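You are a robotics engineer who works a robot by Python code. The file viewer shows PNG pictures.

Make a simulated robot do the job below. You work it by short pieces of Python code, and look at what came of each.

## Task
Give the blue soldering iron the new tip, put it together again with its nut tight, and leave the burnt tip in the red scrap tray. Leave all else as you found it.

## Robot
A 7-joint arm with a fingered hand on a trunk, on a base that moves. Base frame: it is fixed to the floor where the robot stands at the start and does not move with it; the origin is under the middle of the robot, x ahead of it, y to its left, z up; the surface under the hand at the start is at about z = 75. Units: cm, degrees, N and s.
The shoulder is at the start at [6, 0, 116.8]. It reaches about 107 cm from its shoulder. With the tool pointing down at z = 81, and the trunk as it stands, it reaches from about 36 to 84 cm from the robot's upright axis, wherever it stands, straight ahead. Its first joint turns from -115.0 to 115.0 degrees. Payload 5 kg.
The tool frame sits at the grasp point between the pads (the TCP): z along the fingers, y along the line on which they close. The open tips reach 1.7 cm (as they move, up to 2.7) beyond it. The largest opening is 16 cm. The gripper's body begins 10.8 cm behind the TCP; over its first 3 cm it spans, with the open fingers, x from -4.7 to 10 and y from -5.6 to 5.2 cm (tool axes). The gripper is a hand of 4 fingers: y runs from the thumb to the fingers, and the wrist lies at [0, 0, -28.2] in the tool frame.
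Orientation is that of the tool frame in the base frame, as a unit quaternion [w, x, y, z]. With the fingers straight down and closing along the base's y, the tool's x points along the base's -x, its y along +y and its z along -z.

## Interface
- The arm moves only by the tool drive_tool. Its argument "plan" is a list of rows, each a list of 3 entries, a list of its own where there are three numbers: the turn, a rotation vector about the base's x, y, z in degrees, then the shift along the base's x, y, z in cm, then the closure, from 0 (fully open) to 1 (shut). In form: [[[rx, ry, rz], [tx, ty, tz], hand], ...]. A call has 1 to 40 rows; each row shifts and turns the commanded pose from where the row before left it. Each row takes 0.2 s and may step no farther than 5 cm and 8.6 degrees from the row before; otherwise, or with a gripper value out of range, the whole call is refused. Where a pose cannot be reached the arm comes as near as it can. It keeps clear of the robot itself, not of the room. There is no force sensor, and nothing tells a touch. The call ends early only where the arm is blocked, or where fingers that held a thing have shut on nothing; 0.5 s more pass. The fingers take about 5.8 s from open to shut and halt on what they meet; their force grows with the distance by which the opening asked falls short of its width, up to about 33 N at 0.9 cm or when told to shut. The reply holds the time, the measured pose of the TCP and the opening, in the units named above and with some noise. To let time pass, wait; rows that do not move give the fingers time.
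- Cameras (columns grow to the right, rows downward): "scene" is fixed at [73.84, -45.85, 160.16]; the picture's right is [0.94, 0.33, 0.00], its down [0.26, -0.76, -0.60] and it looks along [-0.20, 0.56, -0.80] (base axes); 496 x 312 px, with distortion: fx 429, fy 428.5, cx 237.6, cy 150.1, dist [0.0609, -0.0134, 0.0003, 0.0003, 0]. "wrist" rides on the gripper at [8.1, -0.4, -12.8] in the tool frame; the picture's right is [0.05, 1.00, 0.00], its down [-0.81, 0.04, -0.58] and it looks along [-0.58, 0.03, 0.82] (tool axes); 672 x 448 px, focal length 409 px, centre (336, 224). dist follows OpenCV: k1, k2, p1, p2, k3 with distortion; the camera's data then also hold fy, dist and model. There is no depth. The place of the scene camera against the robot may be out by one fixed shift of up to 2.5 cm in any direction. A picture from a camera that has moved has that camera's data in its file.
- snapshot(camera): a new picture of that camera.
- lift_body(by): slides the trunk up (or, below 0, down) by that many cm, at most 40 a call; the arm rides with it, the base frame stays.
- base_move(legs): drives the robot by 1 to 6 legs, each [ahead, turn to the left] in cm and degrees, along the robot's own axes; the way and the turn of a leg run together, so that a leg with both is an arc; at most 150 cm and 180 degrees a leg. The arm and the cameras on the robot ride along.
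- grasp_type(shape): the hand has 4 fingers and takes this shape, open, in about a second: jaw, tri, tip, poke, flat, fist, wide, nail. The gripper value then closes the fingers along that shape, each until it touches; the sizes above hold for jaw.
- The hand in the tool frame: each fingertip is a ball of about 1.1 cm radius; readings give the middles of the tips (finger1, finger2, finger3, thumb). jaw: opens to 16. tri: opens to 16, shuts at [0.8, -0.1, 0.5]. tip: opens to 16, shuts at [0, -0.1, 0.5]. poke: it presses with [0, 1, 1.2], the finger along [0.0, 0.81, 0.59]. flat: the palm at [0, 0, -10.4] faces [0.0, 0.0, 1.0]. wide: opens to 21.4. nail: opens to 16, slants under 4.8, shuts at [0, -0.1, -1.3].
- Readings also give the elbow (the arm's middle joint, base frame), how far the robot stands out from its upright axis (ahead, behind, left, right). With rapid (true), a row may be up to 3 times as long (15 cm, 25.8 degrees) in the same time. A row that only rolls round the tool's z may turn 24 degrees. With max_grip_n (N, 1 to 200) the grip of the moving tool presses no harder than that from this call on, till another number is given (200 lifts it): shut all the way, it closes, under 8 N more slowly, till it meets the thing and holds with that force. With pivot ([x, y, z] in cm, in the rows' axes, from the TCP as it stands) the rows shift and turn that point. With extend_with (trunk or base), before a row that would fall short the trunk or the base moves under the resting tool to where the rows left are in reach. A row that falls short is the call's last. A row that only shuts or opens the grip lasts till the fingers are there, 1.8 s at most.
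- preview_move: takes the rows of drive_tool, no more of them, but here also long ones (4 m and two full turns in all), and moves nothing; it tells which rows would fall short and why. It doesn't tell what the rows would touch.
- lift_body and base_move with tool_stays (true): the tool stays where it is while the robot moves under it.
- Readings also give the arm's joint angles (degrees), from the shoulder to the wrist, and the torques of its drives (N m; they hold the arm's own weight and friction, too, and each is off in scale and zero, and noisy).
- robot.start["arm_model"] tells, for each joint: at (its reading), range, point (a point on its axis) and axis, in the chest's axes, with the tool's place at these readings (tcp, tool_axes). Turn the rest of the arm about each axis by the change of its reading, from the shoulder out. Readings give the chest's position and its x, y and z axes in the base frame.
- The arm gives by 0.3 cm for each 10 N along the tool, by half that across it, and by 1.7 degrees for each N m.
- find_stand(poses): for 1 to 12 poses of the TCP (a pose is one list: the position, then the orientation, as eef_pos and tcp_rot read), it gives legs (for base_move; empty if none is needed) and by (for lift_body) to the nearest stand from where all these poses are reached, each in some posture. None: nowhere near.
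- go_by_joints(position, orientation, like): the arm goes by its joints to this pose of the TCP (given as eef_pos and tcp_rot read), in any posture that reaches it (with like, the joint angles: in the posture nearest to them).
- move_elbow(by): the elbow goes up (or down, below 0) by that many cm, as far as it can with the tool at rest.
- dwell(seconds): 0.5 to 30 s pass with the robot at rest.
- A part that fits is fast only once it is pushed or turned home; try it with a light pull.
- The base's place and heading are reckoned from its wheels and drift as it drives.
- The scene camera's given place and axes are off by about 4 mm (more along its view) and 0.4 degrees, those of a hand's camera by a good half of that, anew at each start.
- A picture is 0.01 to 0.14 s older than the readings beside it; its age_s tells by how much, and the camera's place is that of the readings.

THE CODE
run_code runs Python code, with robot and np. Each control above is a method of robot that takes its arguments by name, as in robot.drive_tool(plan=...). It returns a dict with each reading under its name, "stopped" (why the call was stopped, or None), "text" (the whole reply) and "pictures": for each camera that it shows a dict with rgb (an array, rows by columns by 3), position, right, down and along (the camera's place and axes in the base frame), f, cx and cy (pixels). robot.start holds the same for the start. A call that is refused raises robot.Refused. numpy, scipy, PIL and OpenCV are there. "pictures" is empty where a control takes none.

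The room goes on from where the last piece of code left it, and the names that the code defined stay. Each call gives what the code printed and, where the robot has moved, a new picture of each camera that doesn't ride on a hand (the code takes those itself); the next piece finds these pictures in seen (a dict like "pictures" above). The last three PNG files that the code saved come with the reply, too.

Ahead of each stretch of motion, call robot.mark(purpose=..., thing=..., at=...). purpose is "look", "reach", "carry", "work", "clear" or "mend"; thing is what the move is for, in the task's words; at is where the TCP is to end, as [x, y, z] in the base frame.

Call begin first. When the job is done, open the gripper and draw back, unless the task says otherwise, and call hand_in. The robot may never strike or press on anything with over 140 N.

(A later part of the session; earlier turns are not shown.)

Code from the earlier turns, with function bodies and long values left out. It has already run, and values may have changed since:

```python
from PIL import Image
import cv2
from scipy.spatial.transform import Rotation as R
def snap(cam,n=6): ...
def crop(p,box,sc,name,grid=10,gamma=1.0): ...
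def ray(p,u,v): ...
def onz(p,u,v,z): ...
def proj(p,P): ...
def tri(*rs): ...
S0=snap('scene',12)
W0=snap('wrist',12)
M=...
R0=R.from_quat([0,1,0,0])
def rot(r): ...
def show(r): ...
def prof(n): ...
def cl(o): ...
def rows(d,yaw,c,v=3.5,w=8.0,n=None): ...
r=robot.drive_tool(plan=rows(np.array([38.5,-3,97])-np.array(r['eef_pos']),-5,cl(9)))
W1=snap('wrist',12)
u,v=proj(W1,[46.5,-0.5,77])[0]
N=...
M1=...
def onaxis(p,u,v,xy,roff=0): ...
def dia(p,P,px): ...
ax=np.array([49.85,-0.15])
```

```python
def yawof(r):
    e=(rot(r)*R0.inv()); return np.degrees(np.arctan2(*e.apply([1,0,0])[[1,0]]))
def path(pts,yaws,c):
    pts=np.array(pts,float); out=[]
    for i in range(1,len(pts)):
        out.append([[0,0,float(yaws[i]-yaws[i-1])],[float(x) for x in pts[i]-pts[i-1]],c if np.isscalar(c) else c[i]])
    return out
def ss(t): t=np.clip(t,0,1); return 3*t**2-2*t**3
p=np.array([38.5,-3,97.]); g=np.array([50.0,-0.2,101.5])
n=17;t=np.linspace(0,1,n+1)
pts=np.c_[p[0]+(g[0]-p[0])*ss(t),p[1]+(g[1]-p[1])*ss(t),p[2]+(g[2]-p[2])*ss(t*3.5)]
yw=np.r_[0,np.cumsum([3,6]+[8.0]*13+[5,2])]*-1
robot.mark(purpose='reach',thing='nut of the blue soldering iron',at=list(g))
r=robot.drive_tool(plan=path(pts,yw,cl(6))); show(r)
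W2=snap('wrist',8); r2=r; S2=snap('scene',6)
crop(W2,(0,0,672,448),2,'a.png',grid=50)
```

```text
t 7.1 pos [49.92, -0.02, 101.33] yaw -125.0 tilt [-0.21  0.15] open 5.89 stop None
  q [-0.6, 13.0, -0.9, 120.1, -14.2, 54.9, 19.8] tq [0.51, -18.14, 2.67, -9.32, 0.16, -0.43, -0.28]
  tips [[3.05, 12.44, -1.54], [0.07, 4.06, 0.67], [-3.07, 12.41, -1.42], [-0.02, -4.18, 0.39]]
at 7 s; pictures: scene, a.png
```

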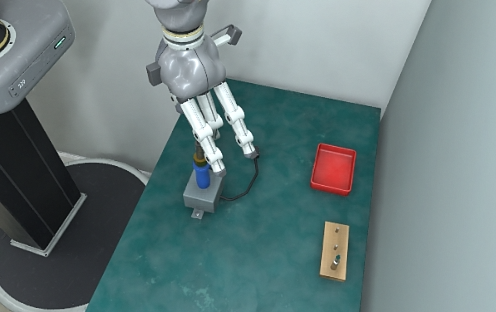

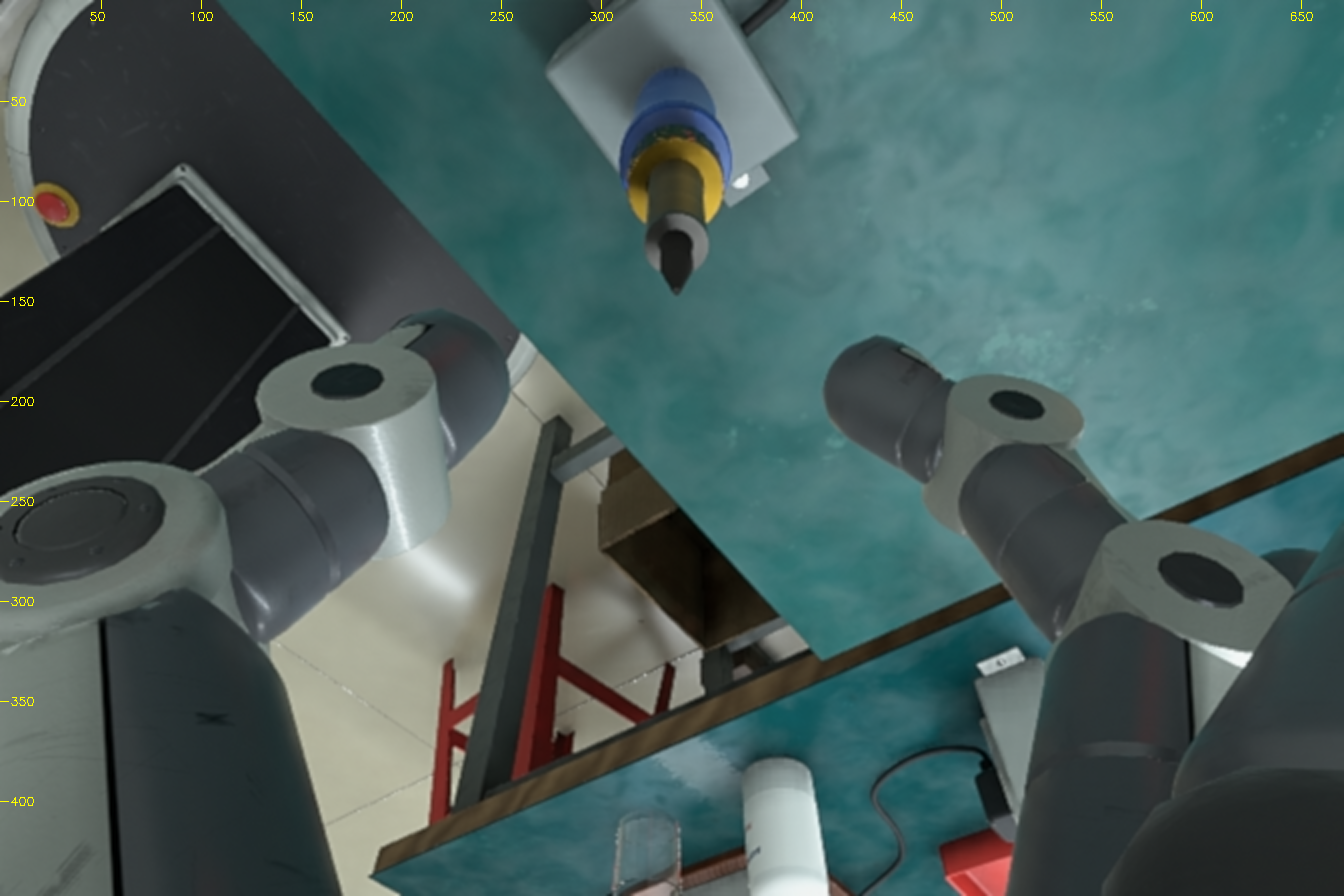

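```python
def circ(c,rad,n=90,axis=None):
    a=np.linspace(0,2*np.pi,n); P=np.c_[rad*np.cos(a),rad*np.sin(a),0*a]
    return P+np.array(c)
def overlay(p,box,sc,name,curves,gamma=.7):
    im=crop(p,box,sc,None,gamma=gamma)
    for C in curves:
        for u,v in proj(p,C):
            cv2.circle(im,(int((u-box[0]+.5)*sc),int((v-box[1]+.5)*sc)),1,(255,0,0),-1)
    Image.fromarray(im).save(name)
def iron(ax,dz=0): return [circ([*ax,87.7+dz],1.8),circ([*ax,90+dz],1.45),circ([*ax,94.55+dz],.8),circ([*ax,97.3+dz],.08,8)]
overlay(W2,(295,40,385,155),10,'a.png',iron([50.05,-0.18]))
for k,c in {'tip':(337.5,145.5),'sleeve top':(338,120.5),'nut top':(337.5,91)}.items():
    a,b=N[k]; print(k,tri(ray(W2,*c),ray(W1,*b)),tri(ray(W2,*c),ray(S0,*a))[0])
print(W2['position'])
```

```text
tip (array([50.17,  0.03, 97.2 ]), [np.float64(0.11612519154450457), np.float64(0.11612519154450048)]) [49.99  0.01 96.87]
sleeve top (array([50.25,  0.07, 94.4 ]), [np.float64(0.1395985047270964), np.float64(0.13959850472708932)]) [49.98  0.05 94.02]
nut top (array([50.25,  0.1 , 89.76]), [np.float64(0.16136564791089503), np.float64(0.1613656479108913)]) [49.97  0.1  89.28]
[ 54.22   6.68 114.19]
at 7 s; pictures: a.png
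```

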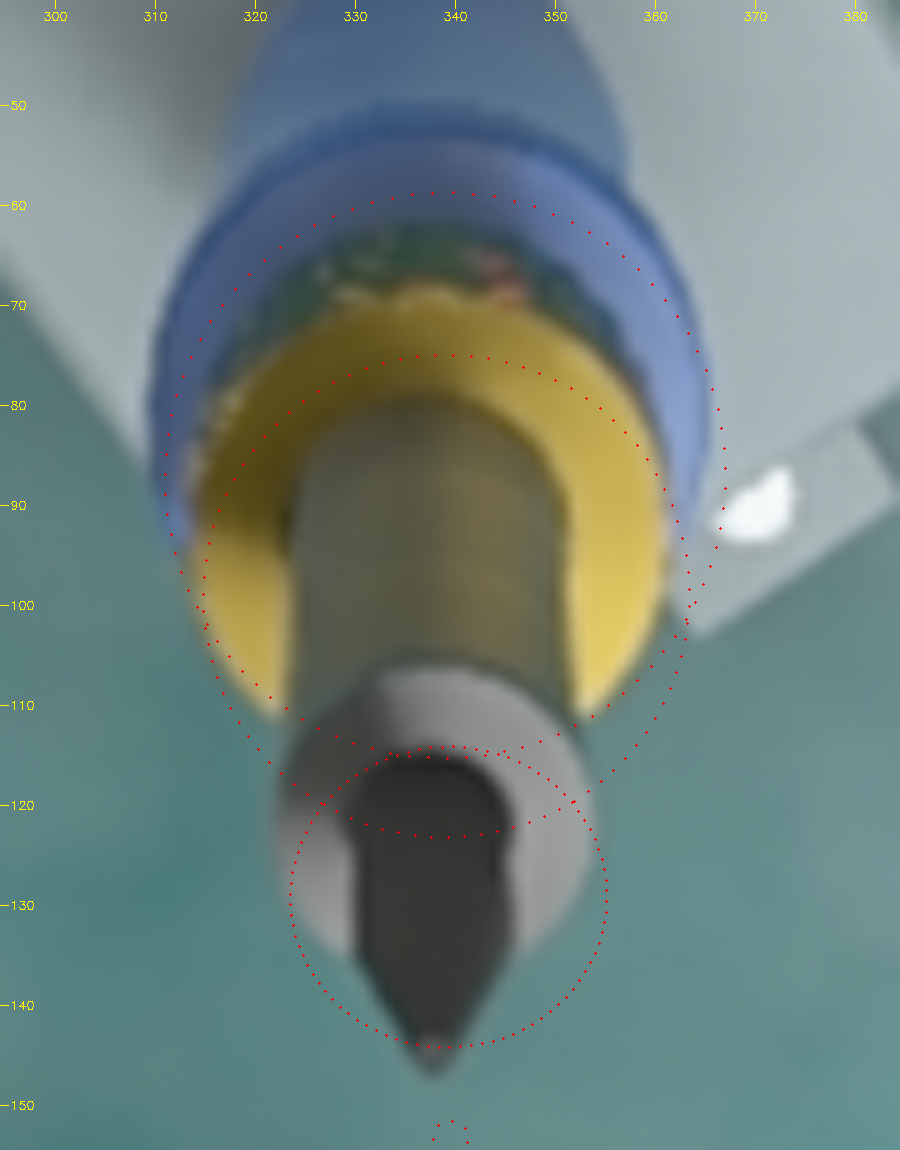

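```python
robot.mark(purpose='reach',thing='nut of the blue soldering iron',at=[50,-0.05,93])
r=robot.drive_tool(plan=rows([0.05,0,-8.4],-145,cl(5),n=22)); show(r)
W3=snap('wrist',8); r3=r; S3=snap('scene',6)
for i in range(4):
    s=robot.snapshot(camera='wrist'); print({k:v for k,v in s.items() if k!='pictures'},s['pictures']['wrist']['position'],s['pictures']['wrist']['along']*57.3)
overlay(W3,(280,95,390,290),6,'a.png',iron([50.05,-0.05],-.15))
crop(W3,(0,0,672,448),2,'b.png',grid=50)
```

```text
t 11.9 pos [50.1, -0.22, 93.1] yaw 89.8 tilt [0.   0.16] open 4.86 stop None
  q [-22.8, 24.0, -26.2, 123.0, 7.0, 42.4, 153.1] tq [-0.43, -18.75, -0.18, -7.53, 0.03, -0.07, -0.29]
  tips [[3.01, 12.5, -1.47], [-0.04, 3.48, 0.69], [-2.91, 12.49, -1.54], [-0.01, -3.66, 0.4]]
{'stopped': None, 'text': 'taken', 'taken': ''} [ 50.13  -8.36 105.89] [ -1.5   33.23 -46.66]
{'stopped': None, 'text': 'taken', 'taken': ''} [ 50.13  -8.36 105.89] [ -1.5   33.23 -46.66]
{'stopped': None, 'text': 'taken', 'taken': ''} [ 50.13  -8.36 105.89] [ -1.5   33.23 -46.66]
{'stopped': None, 'text': 'taken', 'taken': ''} [ 50.13  -8.36 105.89] [ -1.5   33.23 -46.66]
at 12 s; pictures: scene, a.png, b.png
```

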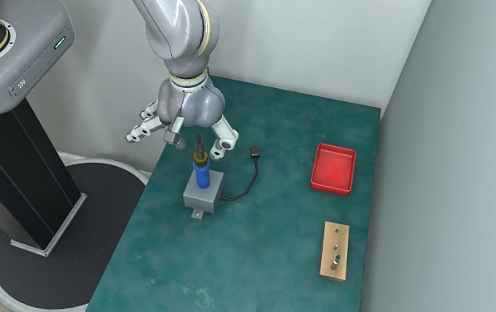

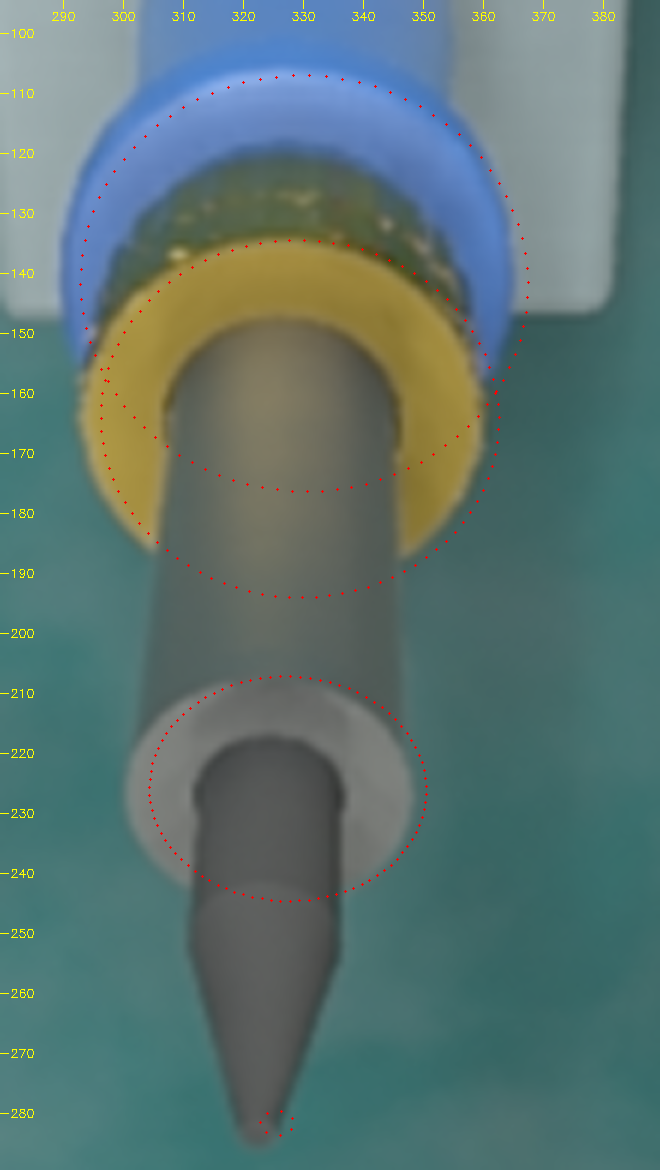

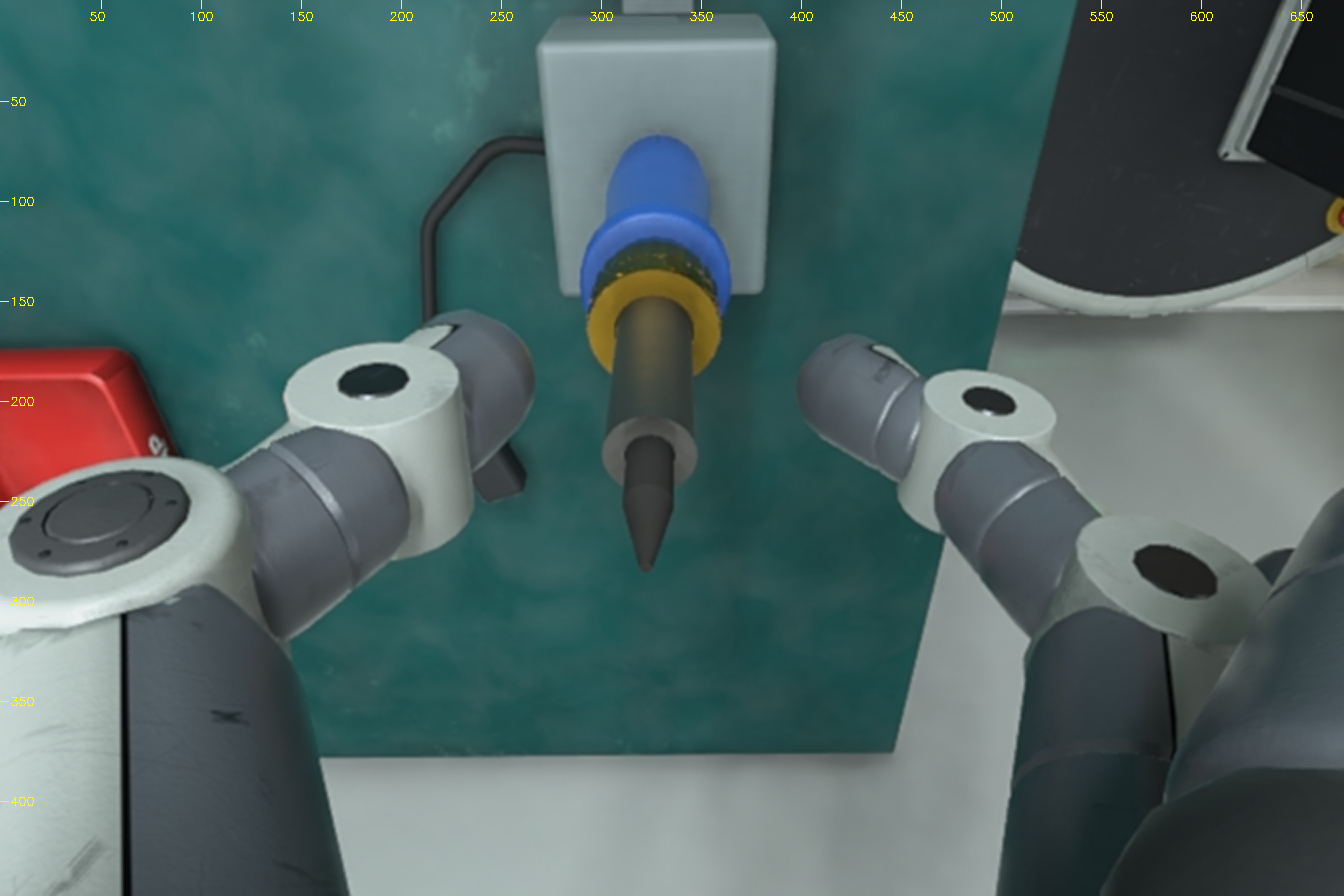

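```python
from scipy.optimize import least_squares
from scipy.ndimage import map_coordinates, gaussian_filter1d
def edge_along(p,uv,nrm,k=3,gam=.6):
    s=np.arange(-k-1,k+1.01,.1); pts=uv[None]+s[:,None]*nrm[None]
    pr=np.stack([map_coordinates((p['rgb'][...,c]/255.)**gam,[pts[:,1],pts[:,0]],order=1) for c in range(3)],1)
    g=np.linalg.norm(gaussian_filter1d(pr,6,axis=0,order=1),axis=1); g[:10]=0; g[-10:]=0
    i=np.argmax(g); return pts[i],g[i]
def fitcirc(p,c,rad,arc=110,k=(4,2,1.5),fixr=False):
    c=np.array(c,float)
    a0=np.arctan2(*(p['position']-c)[[1,0]])
    for kk in k:
        a=a0+np.radians(np.linspace(-arc,arc,45)); E=[]
        for t in a:
            e=np.array([np.cos(t),np.sin(t),0]); tg=np.array([-np.sin(t),np.cos(t),0])
            uv=proj(p,c+rad*e)[0]; tt=proj(p,c+rad*e+.01*tg)[0]-uv; tt/=np.linalg.norm(tt)
            E.append(onz(p,*edge_along(p,uv,np.array([-tt[1],tt[0]]),kk)[0],c[2])[:2])
        E=np.array(E)
        f=least_squares(lambda x:np.linalg.norm(E-x[:2],axis=1)-(rad if fixr else x[2]),[*c[:2],rad],loss='soft_l1',f_scale=.02)
        c[:2]=f.x[:2]; rad=f.x[2]
    return c,rad,np.median(abs(f.fun))
obs={}
init={'W1':{'nut':(386.5,293.3),'slv':(394,349.4)},'W2':{'nut':(337.5,93),'slv':(338,121.5)},'W3':{'nut':(326.5,165),'slv':(324.4,227)}}
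V={'W0':W0,'W1':W1,'W2':W2,'W3':W3,'S':S0}
for v in init:
    for k,(z,rad) in {'nut':(89.85,1.45),'slv':(94.4,.8)}.items():
        c,rr,e=fitcirc(V[v],onz(V[v],*init[v][k],z),rad,k=(2,1.5,1.2)); obs[v,k]=proj(V[v],c)[0]; print(v,k,c,round(rr,3),round(e,3),obs[v,k])
crop(W3,(260,0,400,160),8,'a.png',gamma=.7); crop(W2,(260,0,410,110),8,'b.png',gamma=.7)
```

```text
W1 nut [50.33 -0.07 89.85] 1.453 0.012 [386.2  294.19]
W1 slv [50.36 -0.05 94.4 ] 0.829 0.008 [393.97 349.71]
W2 nut [50.16  0.18 89.85] 1.407 0.013 [337.53  93.01]
W2 slv [50.15  0.14 94.4 ] 0.809 0.005 [337.76 122.17]
W3 nut [50.18 -0.04 89.85] 1.459 0.005 [326.57 165.79]
W3 slv [50.16 -0.01 94.4 ] 0.832 0.004 [324.38 227.52]
at 12 s; pictures: a.png, b.png
```

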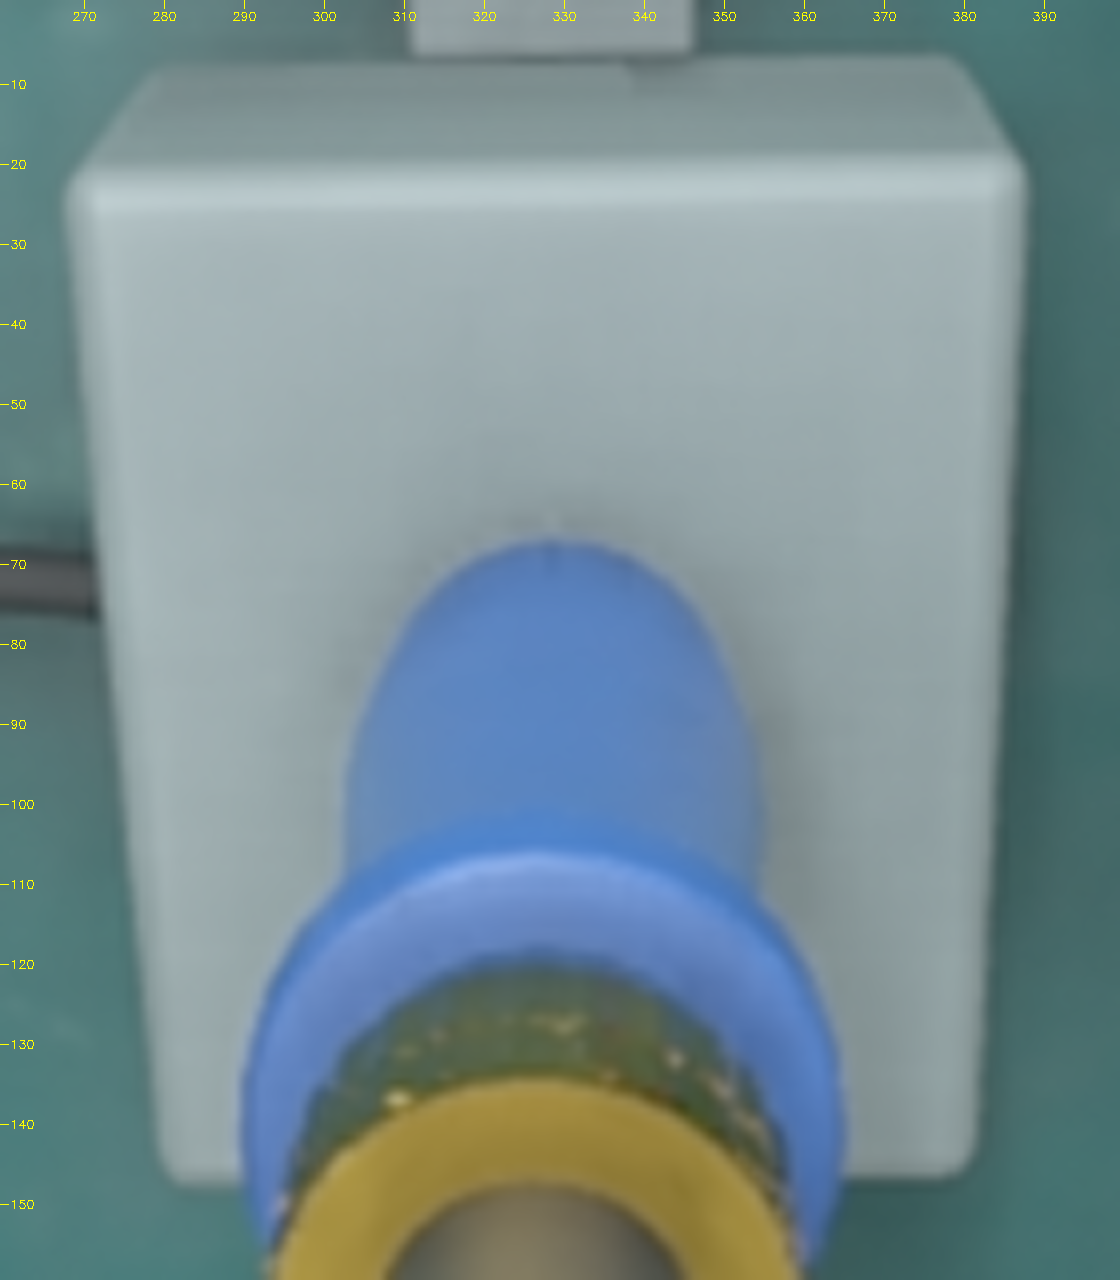

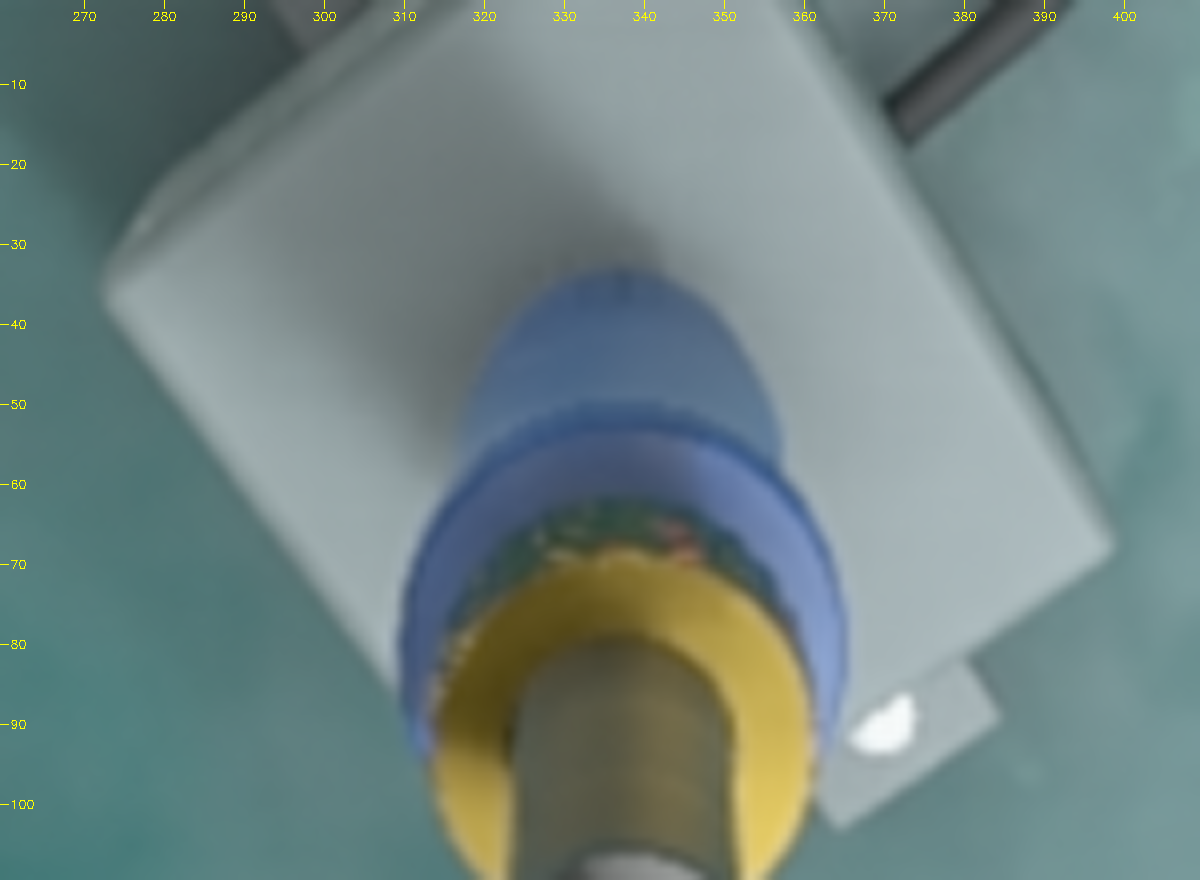

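```python
for k,(a,b) in M.items():
    if k in('nut top','holder bot +x-y'): continue
    if k!='holder top -x+y': obs['S',k]=a
    obs['W0',k]=b
for k,c in M1.items(): obs['W1',k]=c
obs['S','nut']=N['nut top'][0];obs['S','slv']=N['sleeve top'][0];obs['S','tip']=(197.8,133.6)
obs['W1','tip']=(399.7,391.5);obs['W2','tip']=(337.8,145.3);obs['W3','tip']=(322.3,283)
obs['W2','holder top -x-y']=(398.8,68);obs['W2','holder top -x+y']=(272,36.5);obs['W2','tab -x']=(364.3,103.5);obs['W2','tab +x']=(385,89)
obs['W3','holder top +x-y']=(268,22.5);obs['W3','holder top -x-y']=(387.5,20.5);obs['W3','holder top -x+y']=(380.7,146.3)
# which corners are these in W2?
print(proj(W2,[[46.76,-4.26,79.5],[53.68,-3.96,79.7],[46.17,3.37,79.6],[49.12,-6.5,75],[51.57,-6.39,75]]))
obs['W2','holder top +x-y']=obs.pop(('W2','holder top -x-y'))
def adj(p,x):
    A=np.c_[p['right'],p['down'],p['along']]; q=dict(p)
    q['position']=p['position']+A@x[:3]; B=A@R.from_rotvec(np.radians(x[3:6])).as_matrix()
    q['right'],q['down'],q['along']=B.T; return q
def bundle(V,obs,sp=.04,sa=.08):
    names=sorted({k for v,k in obs}); vs=[v for v in V if v!='S']
    P0=np.array([tri(*[ray(V[v],*obs[v,k]) for v in V if (v,k) in obs])[0] for k in names])
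    def cams(x):
        C={v:adj(adj(V[v],x[:6]),x[12+6*i:18+6*i]) for i,v in enumerate(vs)}; C['S']=adj(V['S'],x[6:12]); return C
    n0=12+6*len(vs)
    def f(x):
        C=cams(x); P=dict(zip(names,x[n0:].reshape(-1,3)))
        e=[(proj(C[v],P[k])[0]-uv)/(0.3 if k[:3] in('nut','slv') and v!='S' else .7) for (v,k),uv in obs.items()]
        e+= [x[:3]/.2,x[3:6]/.2,x[6:9]/1.,x[9:12]/.4,(x[12:n0].reshape(-1,6)/([sp]*3+[sa]*3)).ravel(),(P['nut']-P['slv'])[:2]/.02,(P['tip']-P['slv'])[:2]/.03]
        return np.concatenate(e)
    s=least_squares(f,np.r_[np.zeros(n0),P0.ravel()]); cov=np.linalg.inv(s.jac.T@s.jac); sd=np.sqrt(np.diag(cov))
    print('cost',s.cost,'mount',s.x[:6],sd[:6],'scene',s.x[6:12]); print(s.x[12:n0].reshape(-1,6))
    P=dict(zip(names,s.x[n0:].reshape(-1,3)))
    for k,d in zip(names,sd[n0:].reshape(-1,3)): print(k,P[k],d)
    return s.x[:6],s.x[6:12],P
mw,ms,PP=bundle(V,obs)
def tool2base(r,P): return rot(r).apply(P)+np.array(r['eef_pos'])
def base2tool(r,P): return rot(r).inv().apply(np.array(P)-np.array(r['eef_pos']))
def ball(p,c,rad=1.1):
    d=c-p['position']; d/=np.linalg.norm(d); a=np.cross(d,[0,0,1.]);a/=np.linalg.norm(a);b=np.cross(d,a)
    t=np.linspace(0,6.28,80); return c+rad*(np.cos(t)[:,None]*a+np.sin(t)[:,None]*b)
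q=adj(W3,mw)
overlay(q,(180,130,480,260),5,'a.png',[ball(q,tool2base(r3,[0,3.48,.68])),ball(q,tool2base(r3,[0,-3.66,.4]))])
print(base2tool(r3,PP['nut']))
```

```text
[[331.44 119.31]
 [400.66  74.17]
 [273.49  44.71]
 [364.62 108.83]
 [386.26  94.64]]
cost 10.53977005718492 mount [-0.01  0.17  0.13 -0.06  0.23  0.1 ] [0.04 0.13 0.17 0.11 0.1  0.12] scene [ 0.18 -0.38  0.19 -0.05 -0.02 -0.12]
[[ 0.01  0.01 -0.01 -0.06  0.06  0.01]
 [ 0.01 -0.02  0.01  0.08  0.   -0.01]
 [-0.    0.03  0.   -0.04 -0.01  0.  ]
 [-0.02 -0.02  0.01  0.02 -0.01  0.01]]
blk -x-y [ 78.83 -10.09  76.18] [0.19 0.11 0.31]
blk+x+y [82.48  2.59 76.2 ] [0.22 0.14 0.32]
blk+x-y [83.89 -9.53 76.26] [0.22 0.12 0.32]
blk-x+y [77.42  1.95 76.12] [0.19 0.13 0.31]
holder top +x-y [53.79 -3.74 79.95] [0.05 0.05 0.26]
holder top -x+y [46.42  3.66 79.85] [0.05 0.06 0.26]
holder top -x-y [46.91 -4.12 79.71] [0.05 0.05 0.26]
newtip [81.17 -7.77 82.77] [0.2  0.11 0.28]
nut [50.13 -0.02 90.22] [0.03 0.03 0.22]
peg2top [80.7  -3.78 77.81] [0.2  0.12 0.31]
peg3top [80.18  0.22 77.84] [0.2  0.13 0.31]
slv [50.13 -0.03 94.71] [0.03 0.03 0.21]
tab +x [51.71 -6.14 75.3 ] [0.06 0.06 0.27]
tab -x [49.31 -6.29 75.17] [0.06 0.06 0.27]
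tip [50.12 -0.03 97.39] [0.03 0.04 0.21]
[-0.19 -0.03  2.88]
at 12 s; pictures: a.png
```

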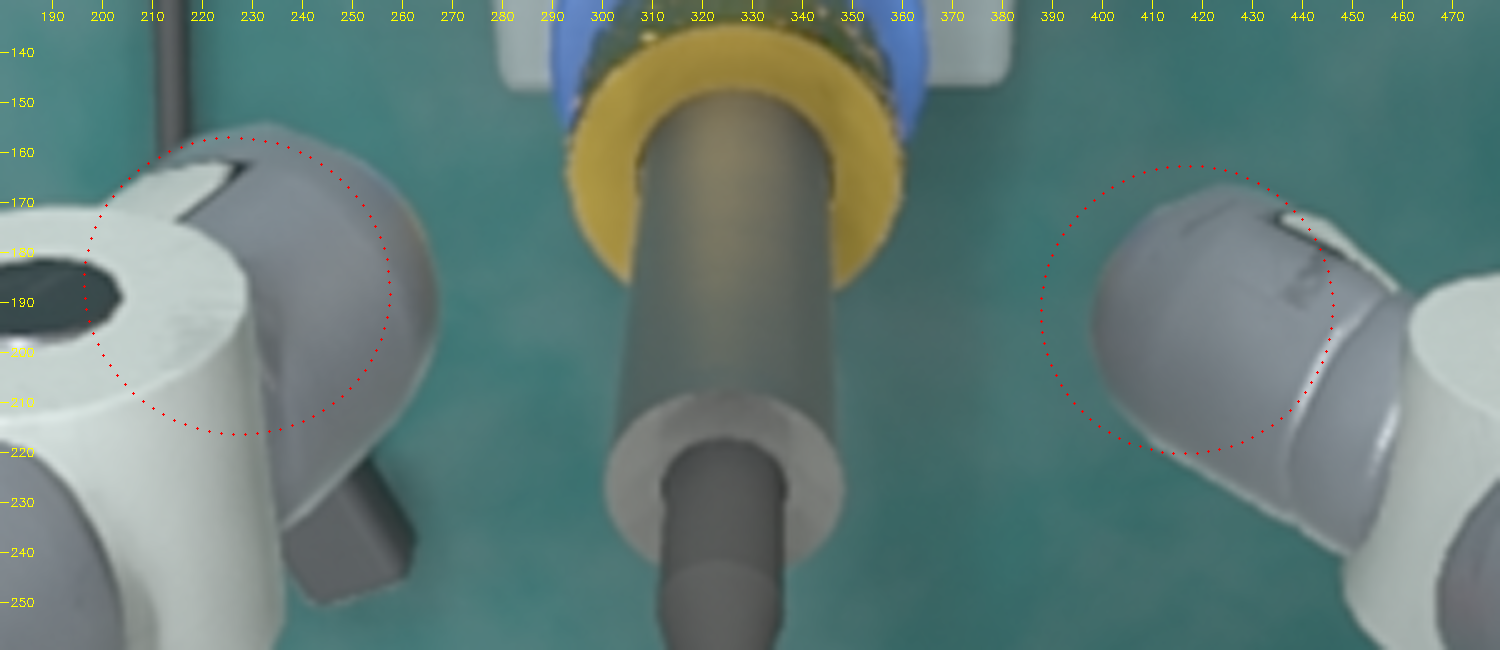

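```python
AX=np.array([50.13,-0.02])
def wsnap(n=6): 
    p=snap('wrist',n); q=adj(p,mw); q['raw']=p; return q
robot.mark(purpose='reach',thing='nut of the blue soldering iron',at=[50.13,-0.02,89.9])
r=robot.drive_tool(plan=rows([0.03,0.2,-3.2],0,cl(4.2),n=4)+[[[0,0,0],[0,0,0],cl(4.2)]]+[[[0,0,0],[0,0,0],1.0]],max_grip_n=30); show(r)
W4=wsnap(); r4=r
overlay(W4,(220,120,440,400),4,'a.png',[ball(W4,tool2base(r,r['fingertips'][1])),ball(W4,tool2base(r,r['fingertips'][3]))]+iron(AX,.2))
print(r['text'])
```

```text
t 14.5 pos [50.05, 0.0, 89.84] yaw 89.8 tilt [0.   0.16] open 2.22 stop None
  q [-21.0, 28.1, -24.0, 123.3, 11.6, 37.8, 151.8] tq [0.36, -19.7, 0.65, -6.05, -0.11, 0.13, -0.34]
  tips [[3.0, 11.06, -0.4], [0.04, 1.93, 0.61], [-3.07, 11.09, -0.38], [0.03, -2.5, 0.41]]
time_s: 14.5
eef_pos: [50.05, 0.0, 89.84]
tcp_rot: [0.001, -0.706, 0.709, 0.001]
opening: 2.22
shape: tip
fingertips: [[3.0, 11.06, -0.4], [0.04, 1.93, 0.61], [-3.07, 11.09, -0.38], [0.03, -2.5, 0.41]]
joint angles: [-21.0, 28.1, -24.0, 123.3, 11.6, 37.8, 151.8]
joint torques: [0.36, -19.7, 0.65, -6.05, -0.11, 0.13, -0.34]
elbow: [26.5, 6.33, 149.16]
joints allow a turn about the tool's z of: [100.0, -360.0]
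trunk travel left (down, up): [-77.7, 21.3]
robot x, y, heading: [-0.11, -0.1, 0.0]
stands out: [58.0, 30.2, 34.5, 34.5]
chest position: [0.1, -0.1, 116.74]
chest axes: [[1.0, 0.0, -0.0003], [0.0, 1.0, -0.0001], [0.0003, 0.0001, 1.0]]
at 14 s; pictures: scene, a.png
```

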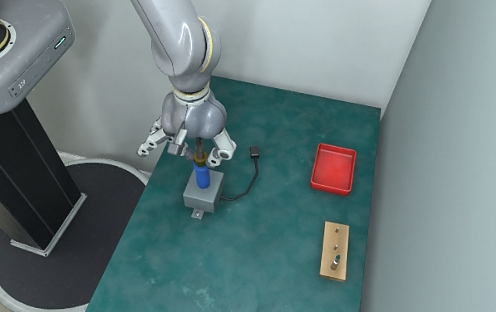

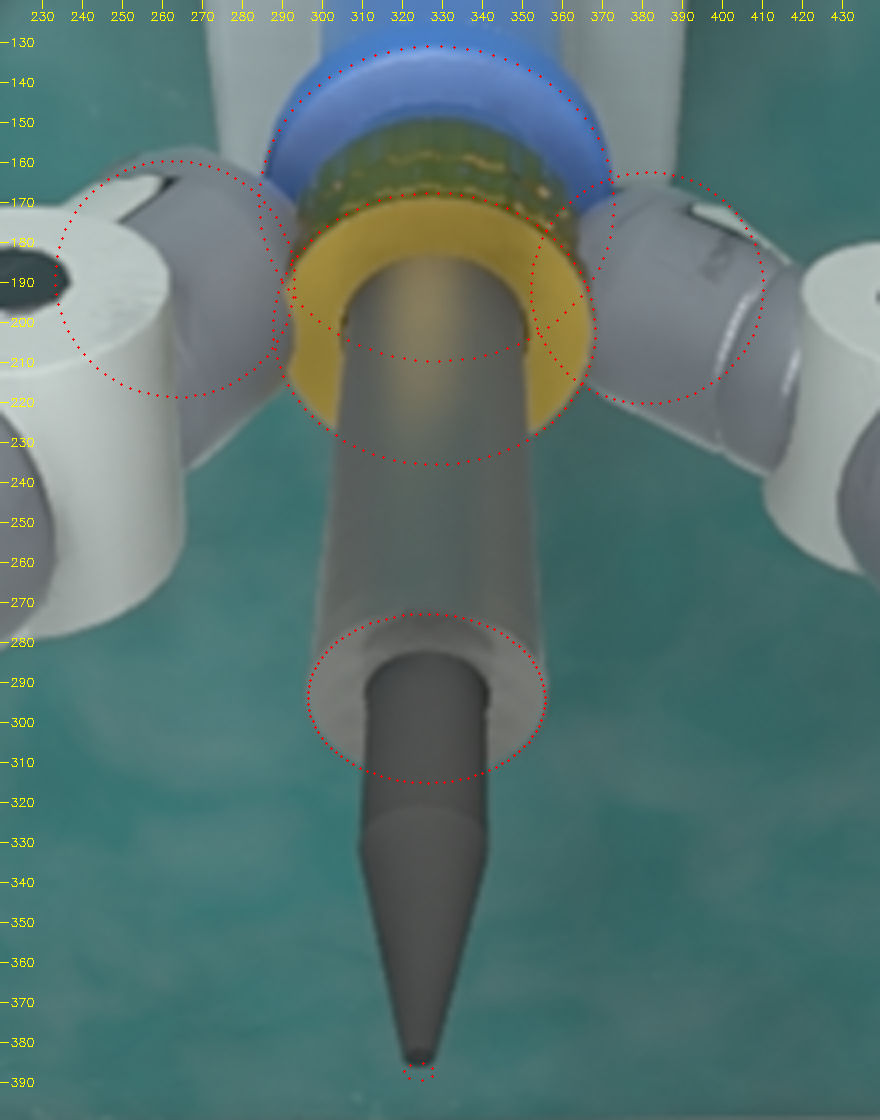

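```python
def nutz(W,z0=90.2,zs=94.71):
    cs,rs,e1=fitcirc(W,[*AX,zs],.81,k=(8,3,1.5))
    cn,rn,e2=fitcirc(W,[*cs[:2],z0],1.42,arc=70,k=(5,2,1.5),fixr=True)
    uv=proj(W,cn)[0]; P=onaxis(W,*uv,cs[:2])
    print('sleeve',cs,round(rs,3),'nut',cn,'-> z',round(P[2],3),'err',round(e1,3),round(e2,3))
nutz(W4)
robot.mark(purpose='work',thing='nut (unscrew)',at=[50.13,-0.02,90.0])
r=robot.drive_tool(plan=rows([0,0,0.08],110,1.0)); show(r)
W5=wsnap(); r5=r; nutz(W5)
overlay(W5,(220,120,440,400),4,'a.png',iron(AX,.2))
```

```text
sleeve [50.13 -0.   94.71] 0.813 nut [50.13 -0.01 90.2 ] -> z 90.198 err 0.011 0.004
t 18.4 pos [50.09, -0.22, 89.75] yaw -159.9 tilt [ 0.31 -0.41] open 2.14 stop None
  q [2.4, 25.9, 2.8, 123.4, -12.3, 35.2, 63.9] tq [-1.2, -20.6, 5.72, -5.2, 0.55, 0.71, -0.2]
  tips [[3.03, 9.36, 0.38], [0.01, 2.04, 0.62], [-2.99, 9.4, 0.35], [-0.03, -2.36, 0.39]]
sleeve [50.02 -0.06 94.71] 0.806 nut [50.02 -0.06 90.2 ] -> z 90.19 err 0.007 0.022
at 18 s; pictures: scene, a.png
```

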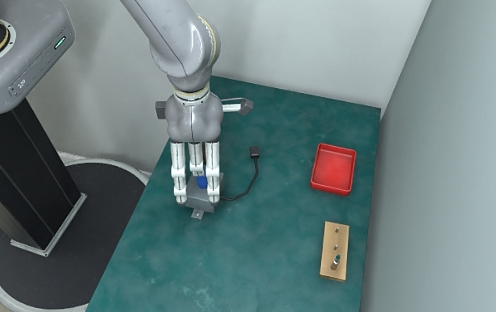

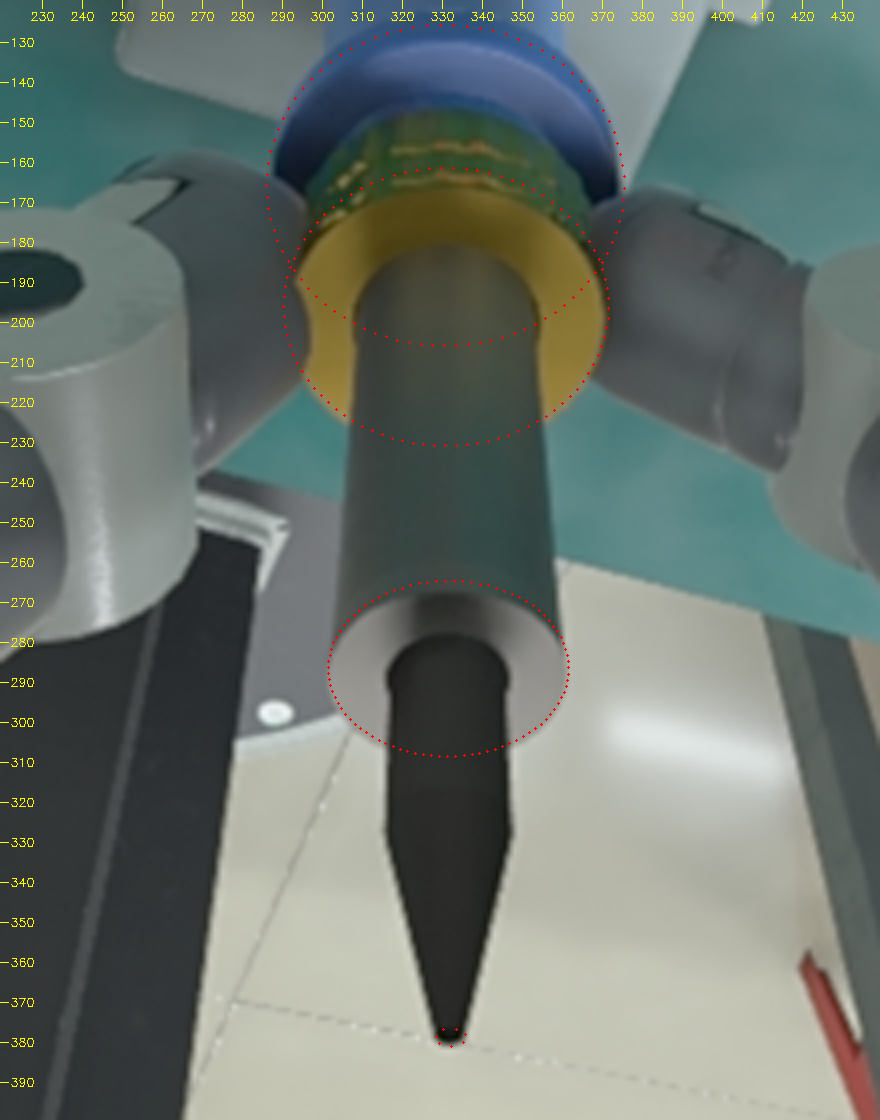

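```python
def gauge(W,zs=94.71,zn=None):
    if zn is None: zn=zs-4.51
    cs,rs,e1=fitcirc(W,[*AX,zs],.81,k=(8,3,1.5))
    cn,rn,e2=fitcirc(W,[*cs[:2],zn],1.42,arc=70,k=(4,2,1.5),fixr=True)
    cc,rc,e3=fitcirc(W,[*AX,87.9],1.72,arc=70,k=(5,2,1.5),fixr=True)
    a=onaxis(W,*proj(W,cs)[0],cc[:2])[2];b=onaxis(W,*proj(W,cn)[0],cc[:2])[2]
    print('collar',cc,round(e3,3),'sleeve z %.3f (r %.3f) nut z %.3f'%(a,rs,b), 'abs: %.3f %.3f'%(onaxis(W,*proj(W,cs)[0],AX)[2],onaxis(W,*proj(W,cn)[0],AX)[2]))
gauge(adj(W3,mw));gauge(W4);gauge(W5)
Image.fromarray(np.hstack([crop(W,(275,110,385,220),7,None,gamma=.6) for W in (W4,W5)])).save('a.png')
hold=[PP[k] for k in PP if k.startswith('holder')]
overlay(W5,(200,0,460,200),5,'b.png',[np.array(hold)])
```

```text
collar [50.07 -0.08 87.9 ] 0.012 sleeve z 94.817 (r 0.810) nut z 90.351 abs: 94.738 90.240
collar [50.09 -0.1  87.9 ] 0.009 sleeve z 94.796 (r 0.813) nut z 90.336 abs: 94.723 90.221
collar [50.06 -0.02 87.9 ] 0.015 sleeve z 94.767 (r 0.806) nut z 90.278 abs: 94.837 90.388
at 18 s; pictures: a.png, b.png
```

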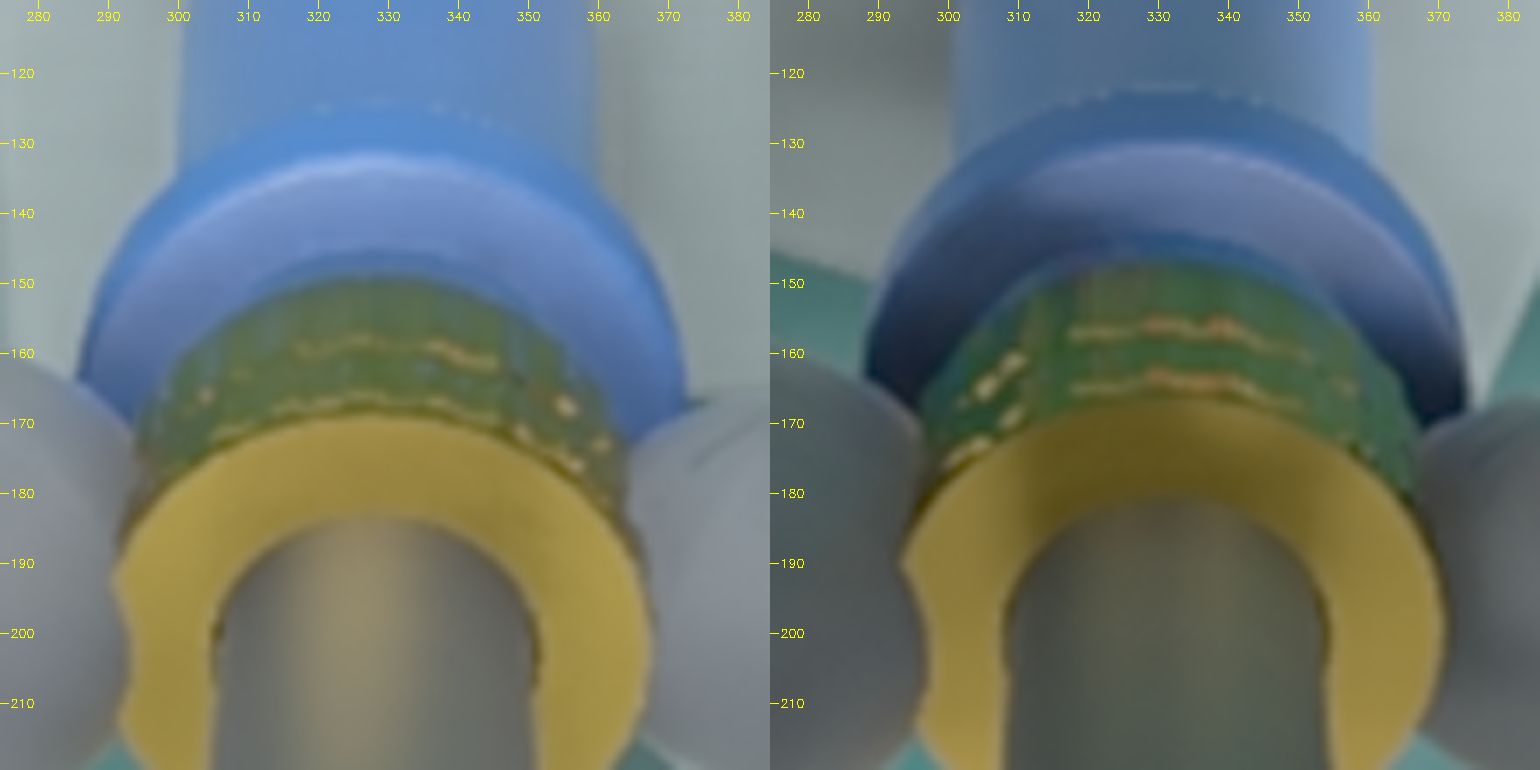

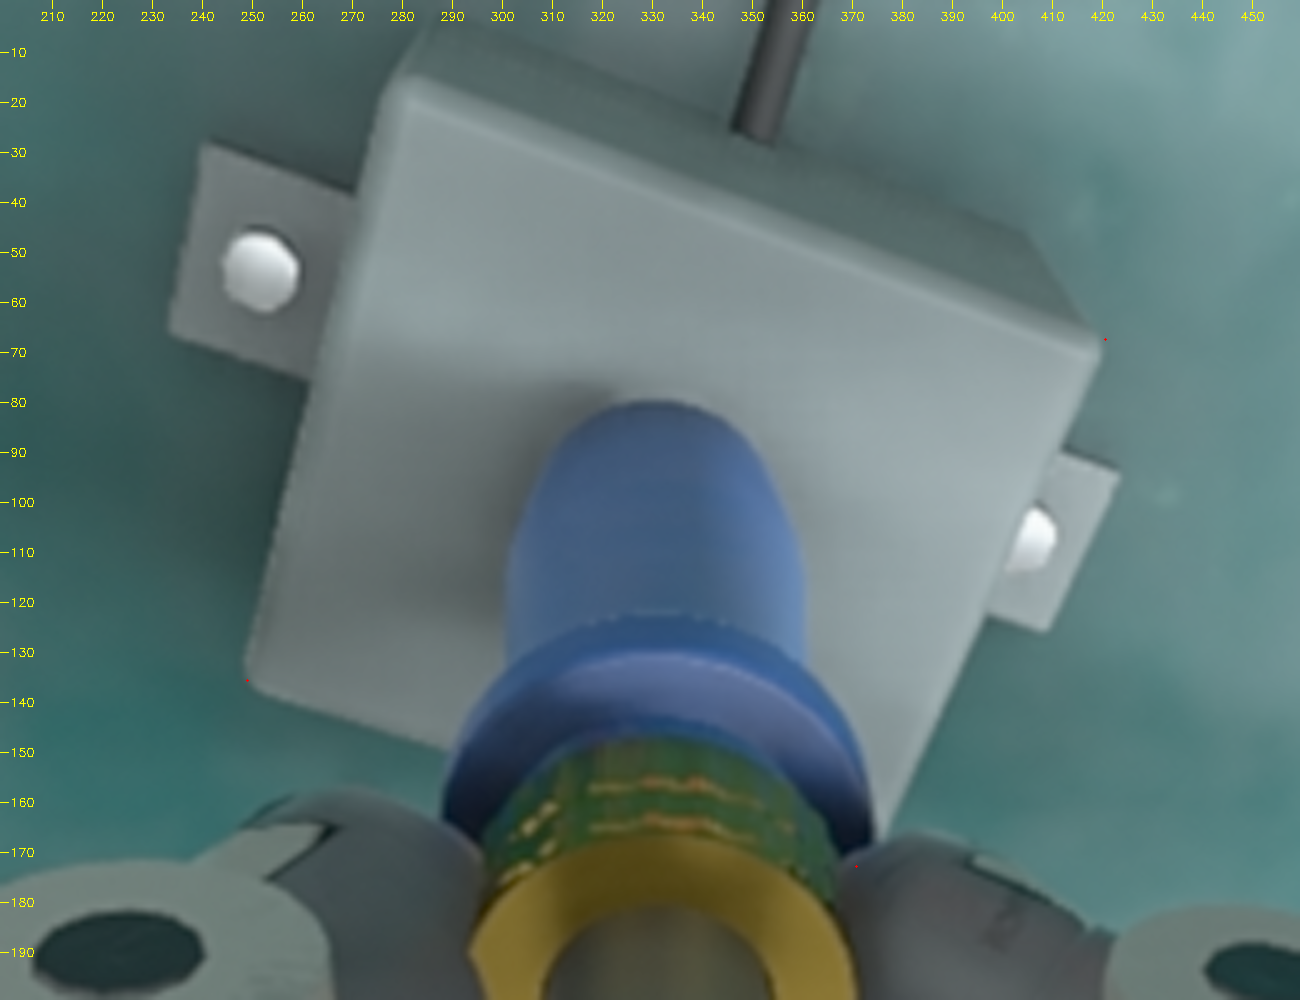

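```python
print([l for l in r['text'].split('\n') if 'allow' in l])
r=robot.drive_tool(plan=rows([0,0,0.2],250,1.0,w=8.4)); show(r)
print([l for l in r['text'].split('\n') if 'allow' in l])
W6=wsnap(); r6=r; gauge(W6)
overlay(W6,(220,120,440,400),4,'a.png',iron(AX,.2))
Image.fromarray(np.hstack([crop(W,(275,110,385,220),7,None,gamma=.6) for W in (W4,W6)])).save('b.png')
```

```text
["joints allow a turn about the tool's z of: [210.0, -270.0]"]
t 26.6 pos [49.91, 0.04, 89.94] yaw 90.2 tilt [0. 0.] open 2.05 stop None
  q [45.5, 38.8, 53.6, 123.3, -61.3, 49.3, -152.3] tq [0.75, -20.52, 9.31, -6.04, 0.31, 0.57, -0.24]
  tips [[3.03, 9.36, 0.38], [0.0, 1.87, 0.64], [-2.99, 9.4, 0.35], [-0.01, -2.57, 0.41]]
["joints allow a turn about the tool's z of: [360.0, -20.0]"]
collar [50.11 -0.07 87.9 ] 0.011 sleeve z 94.787 (r 0.811) nut z 90.417 abs: 94.734 90.335
at 27 s; pictures: scene, a.png, b.png
```

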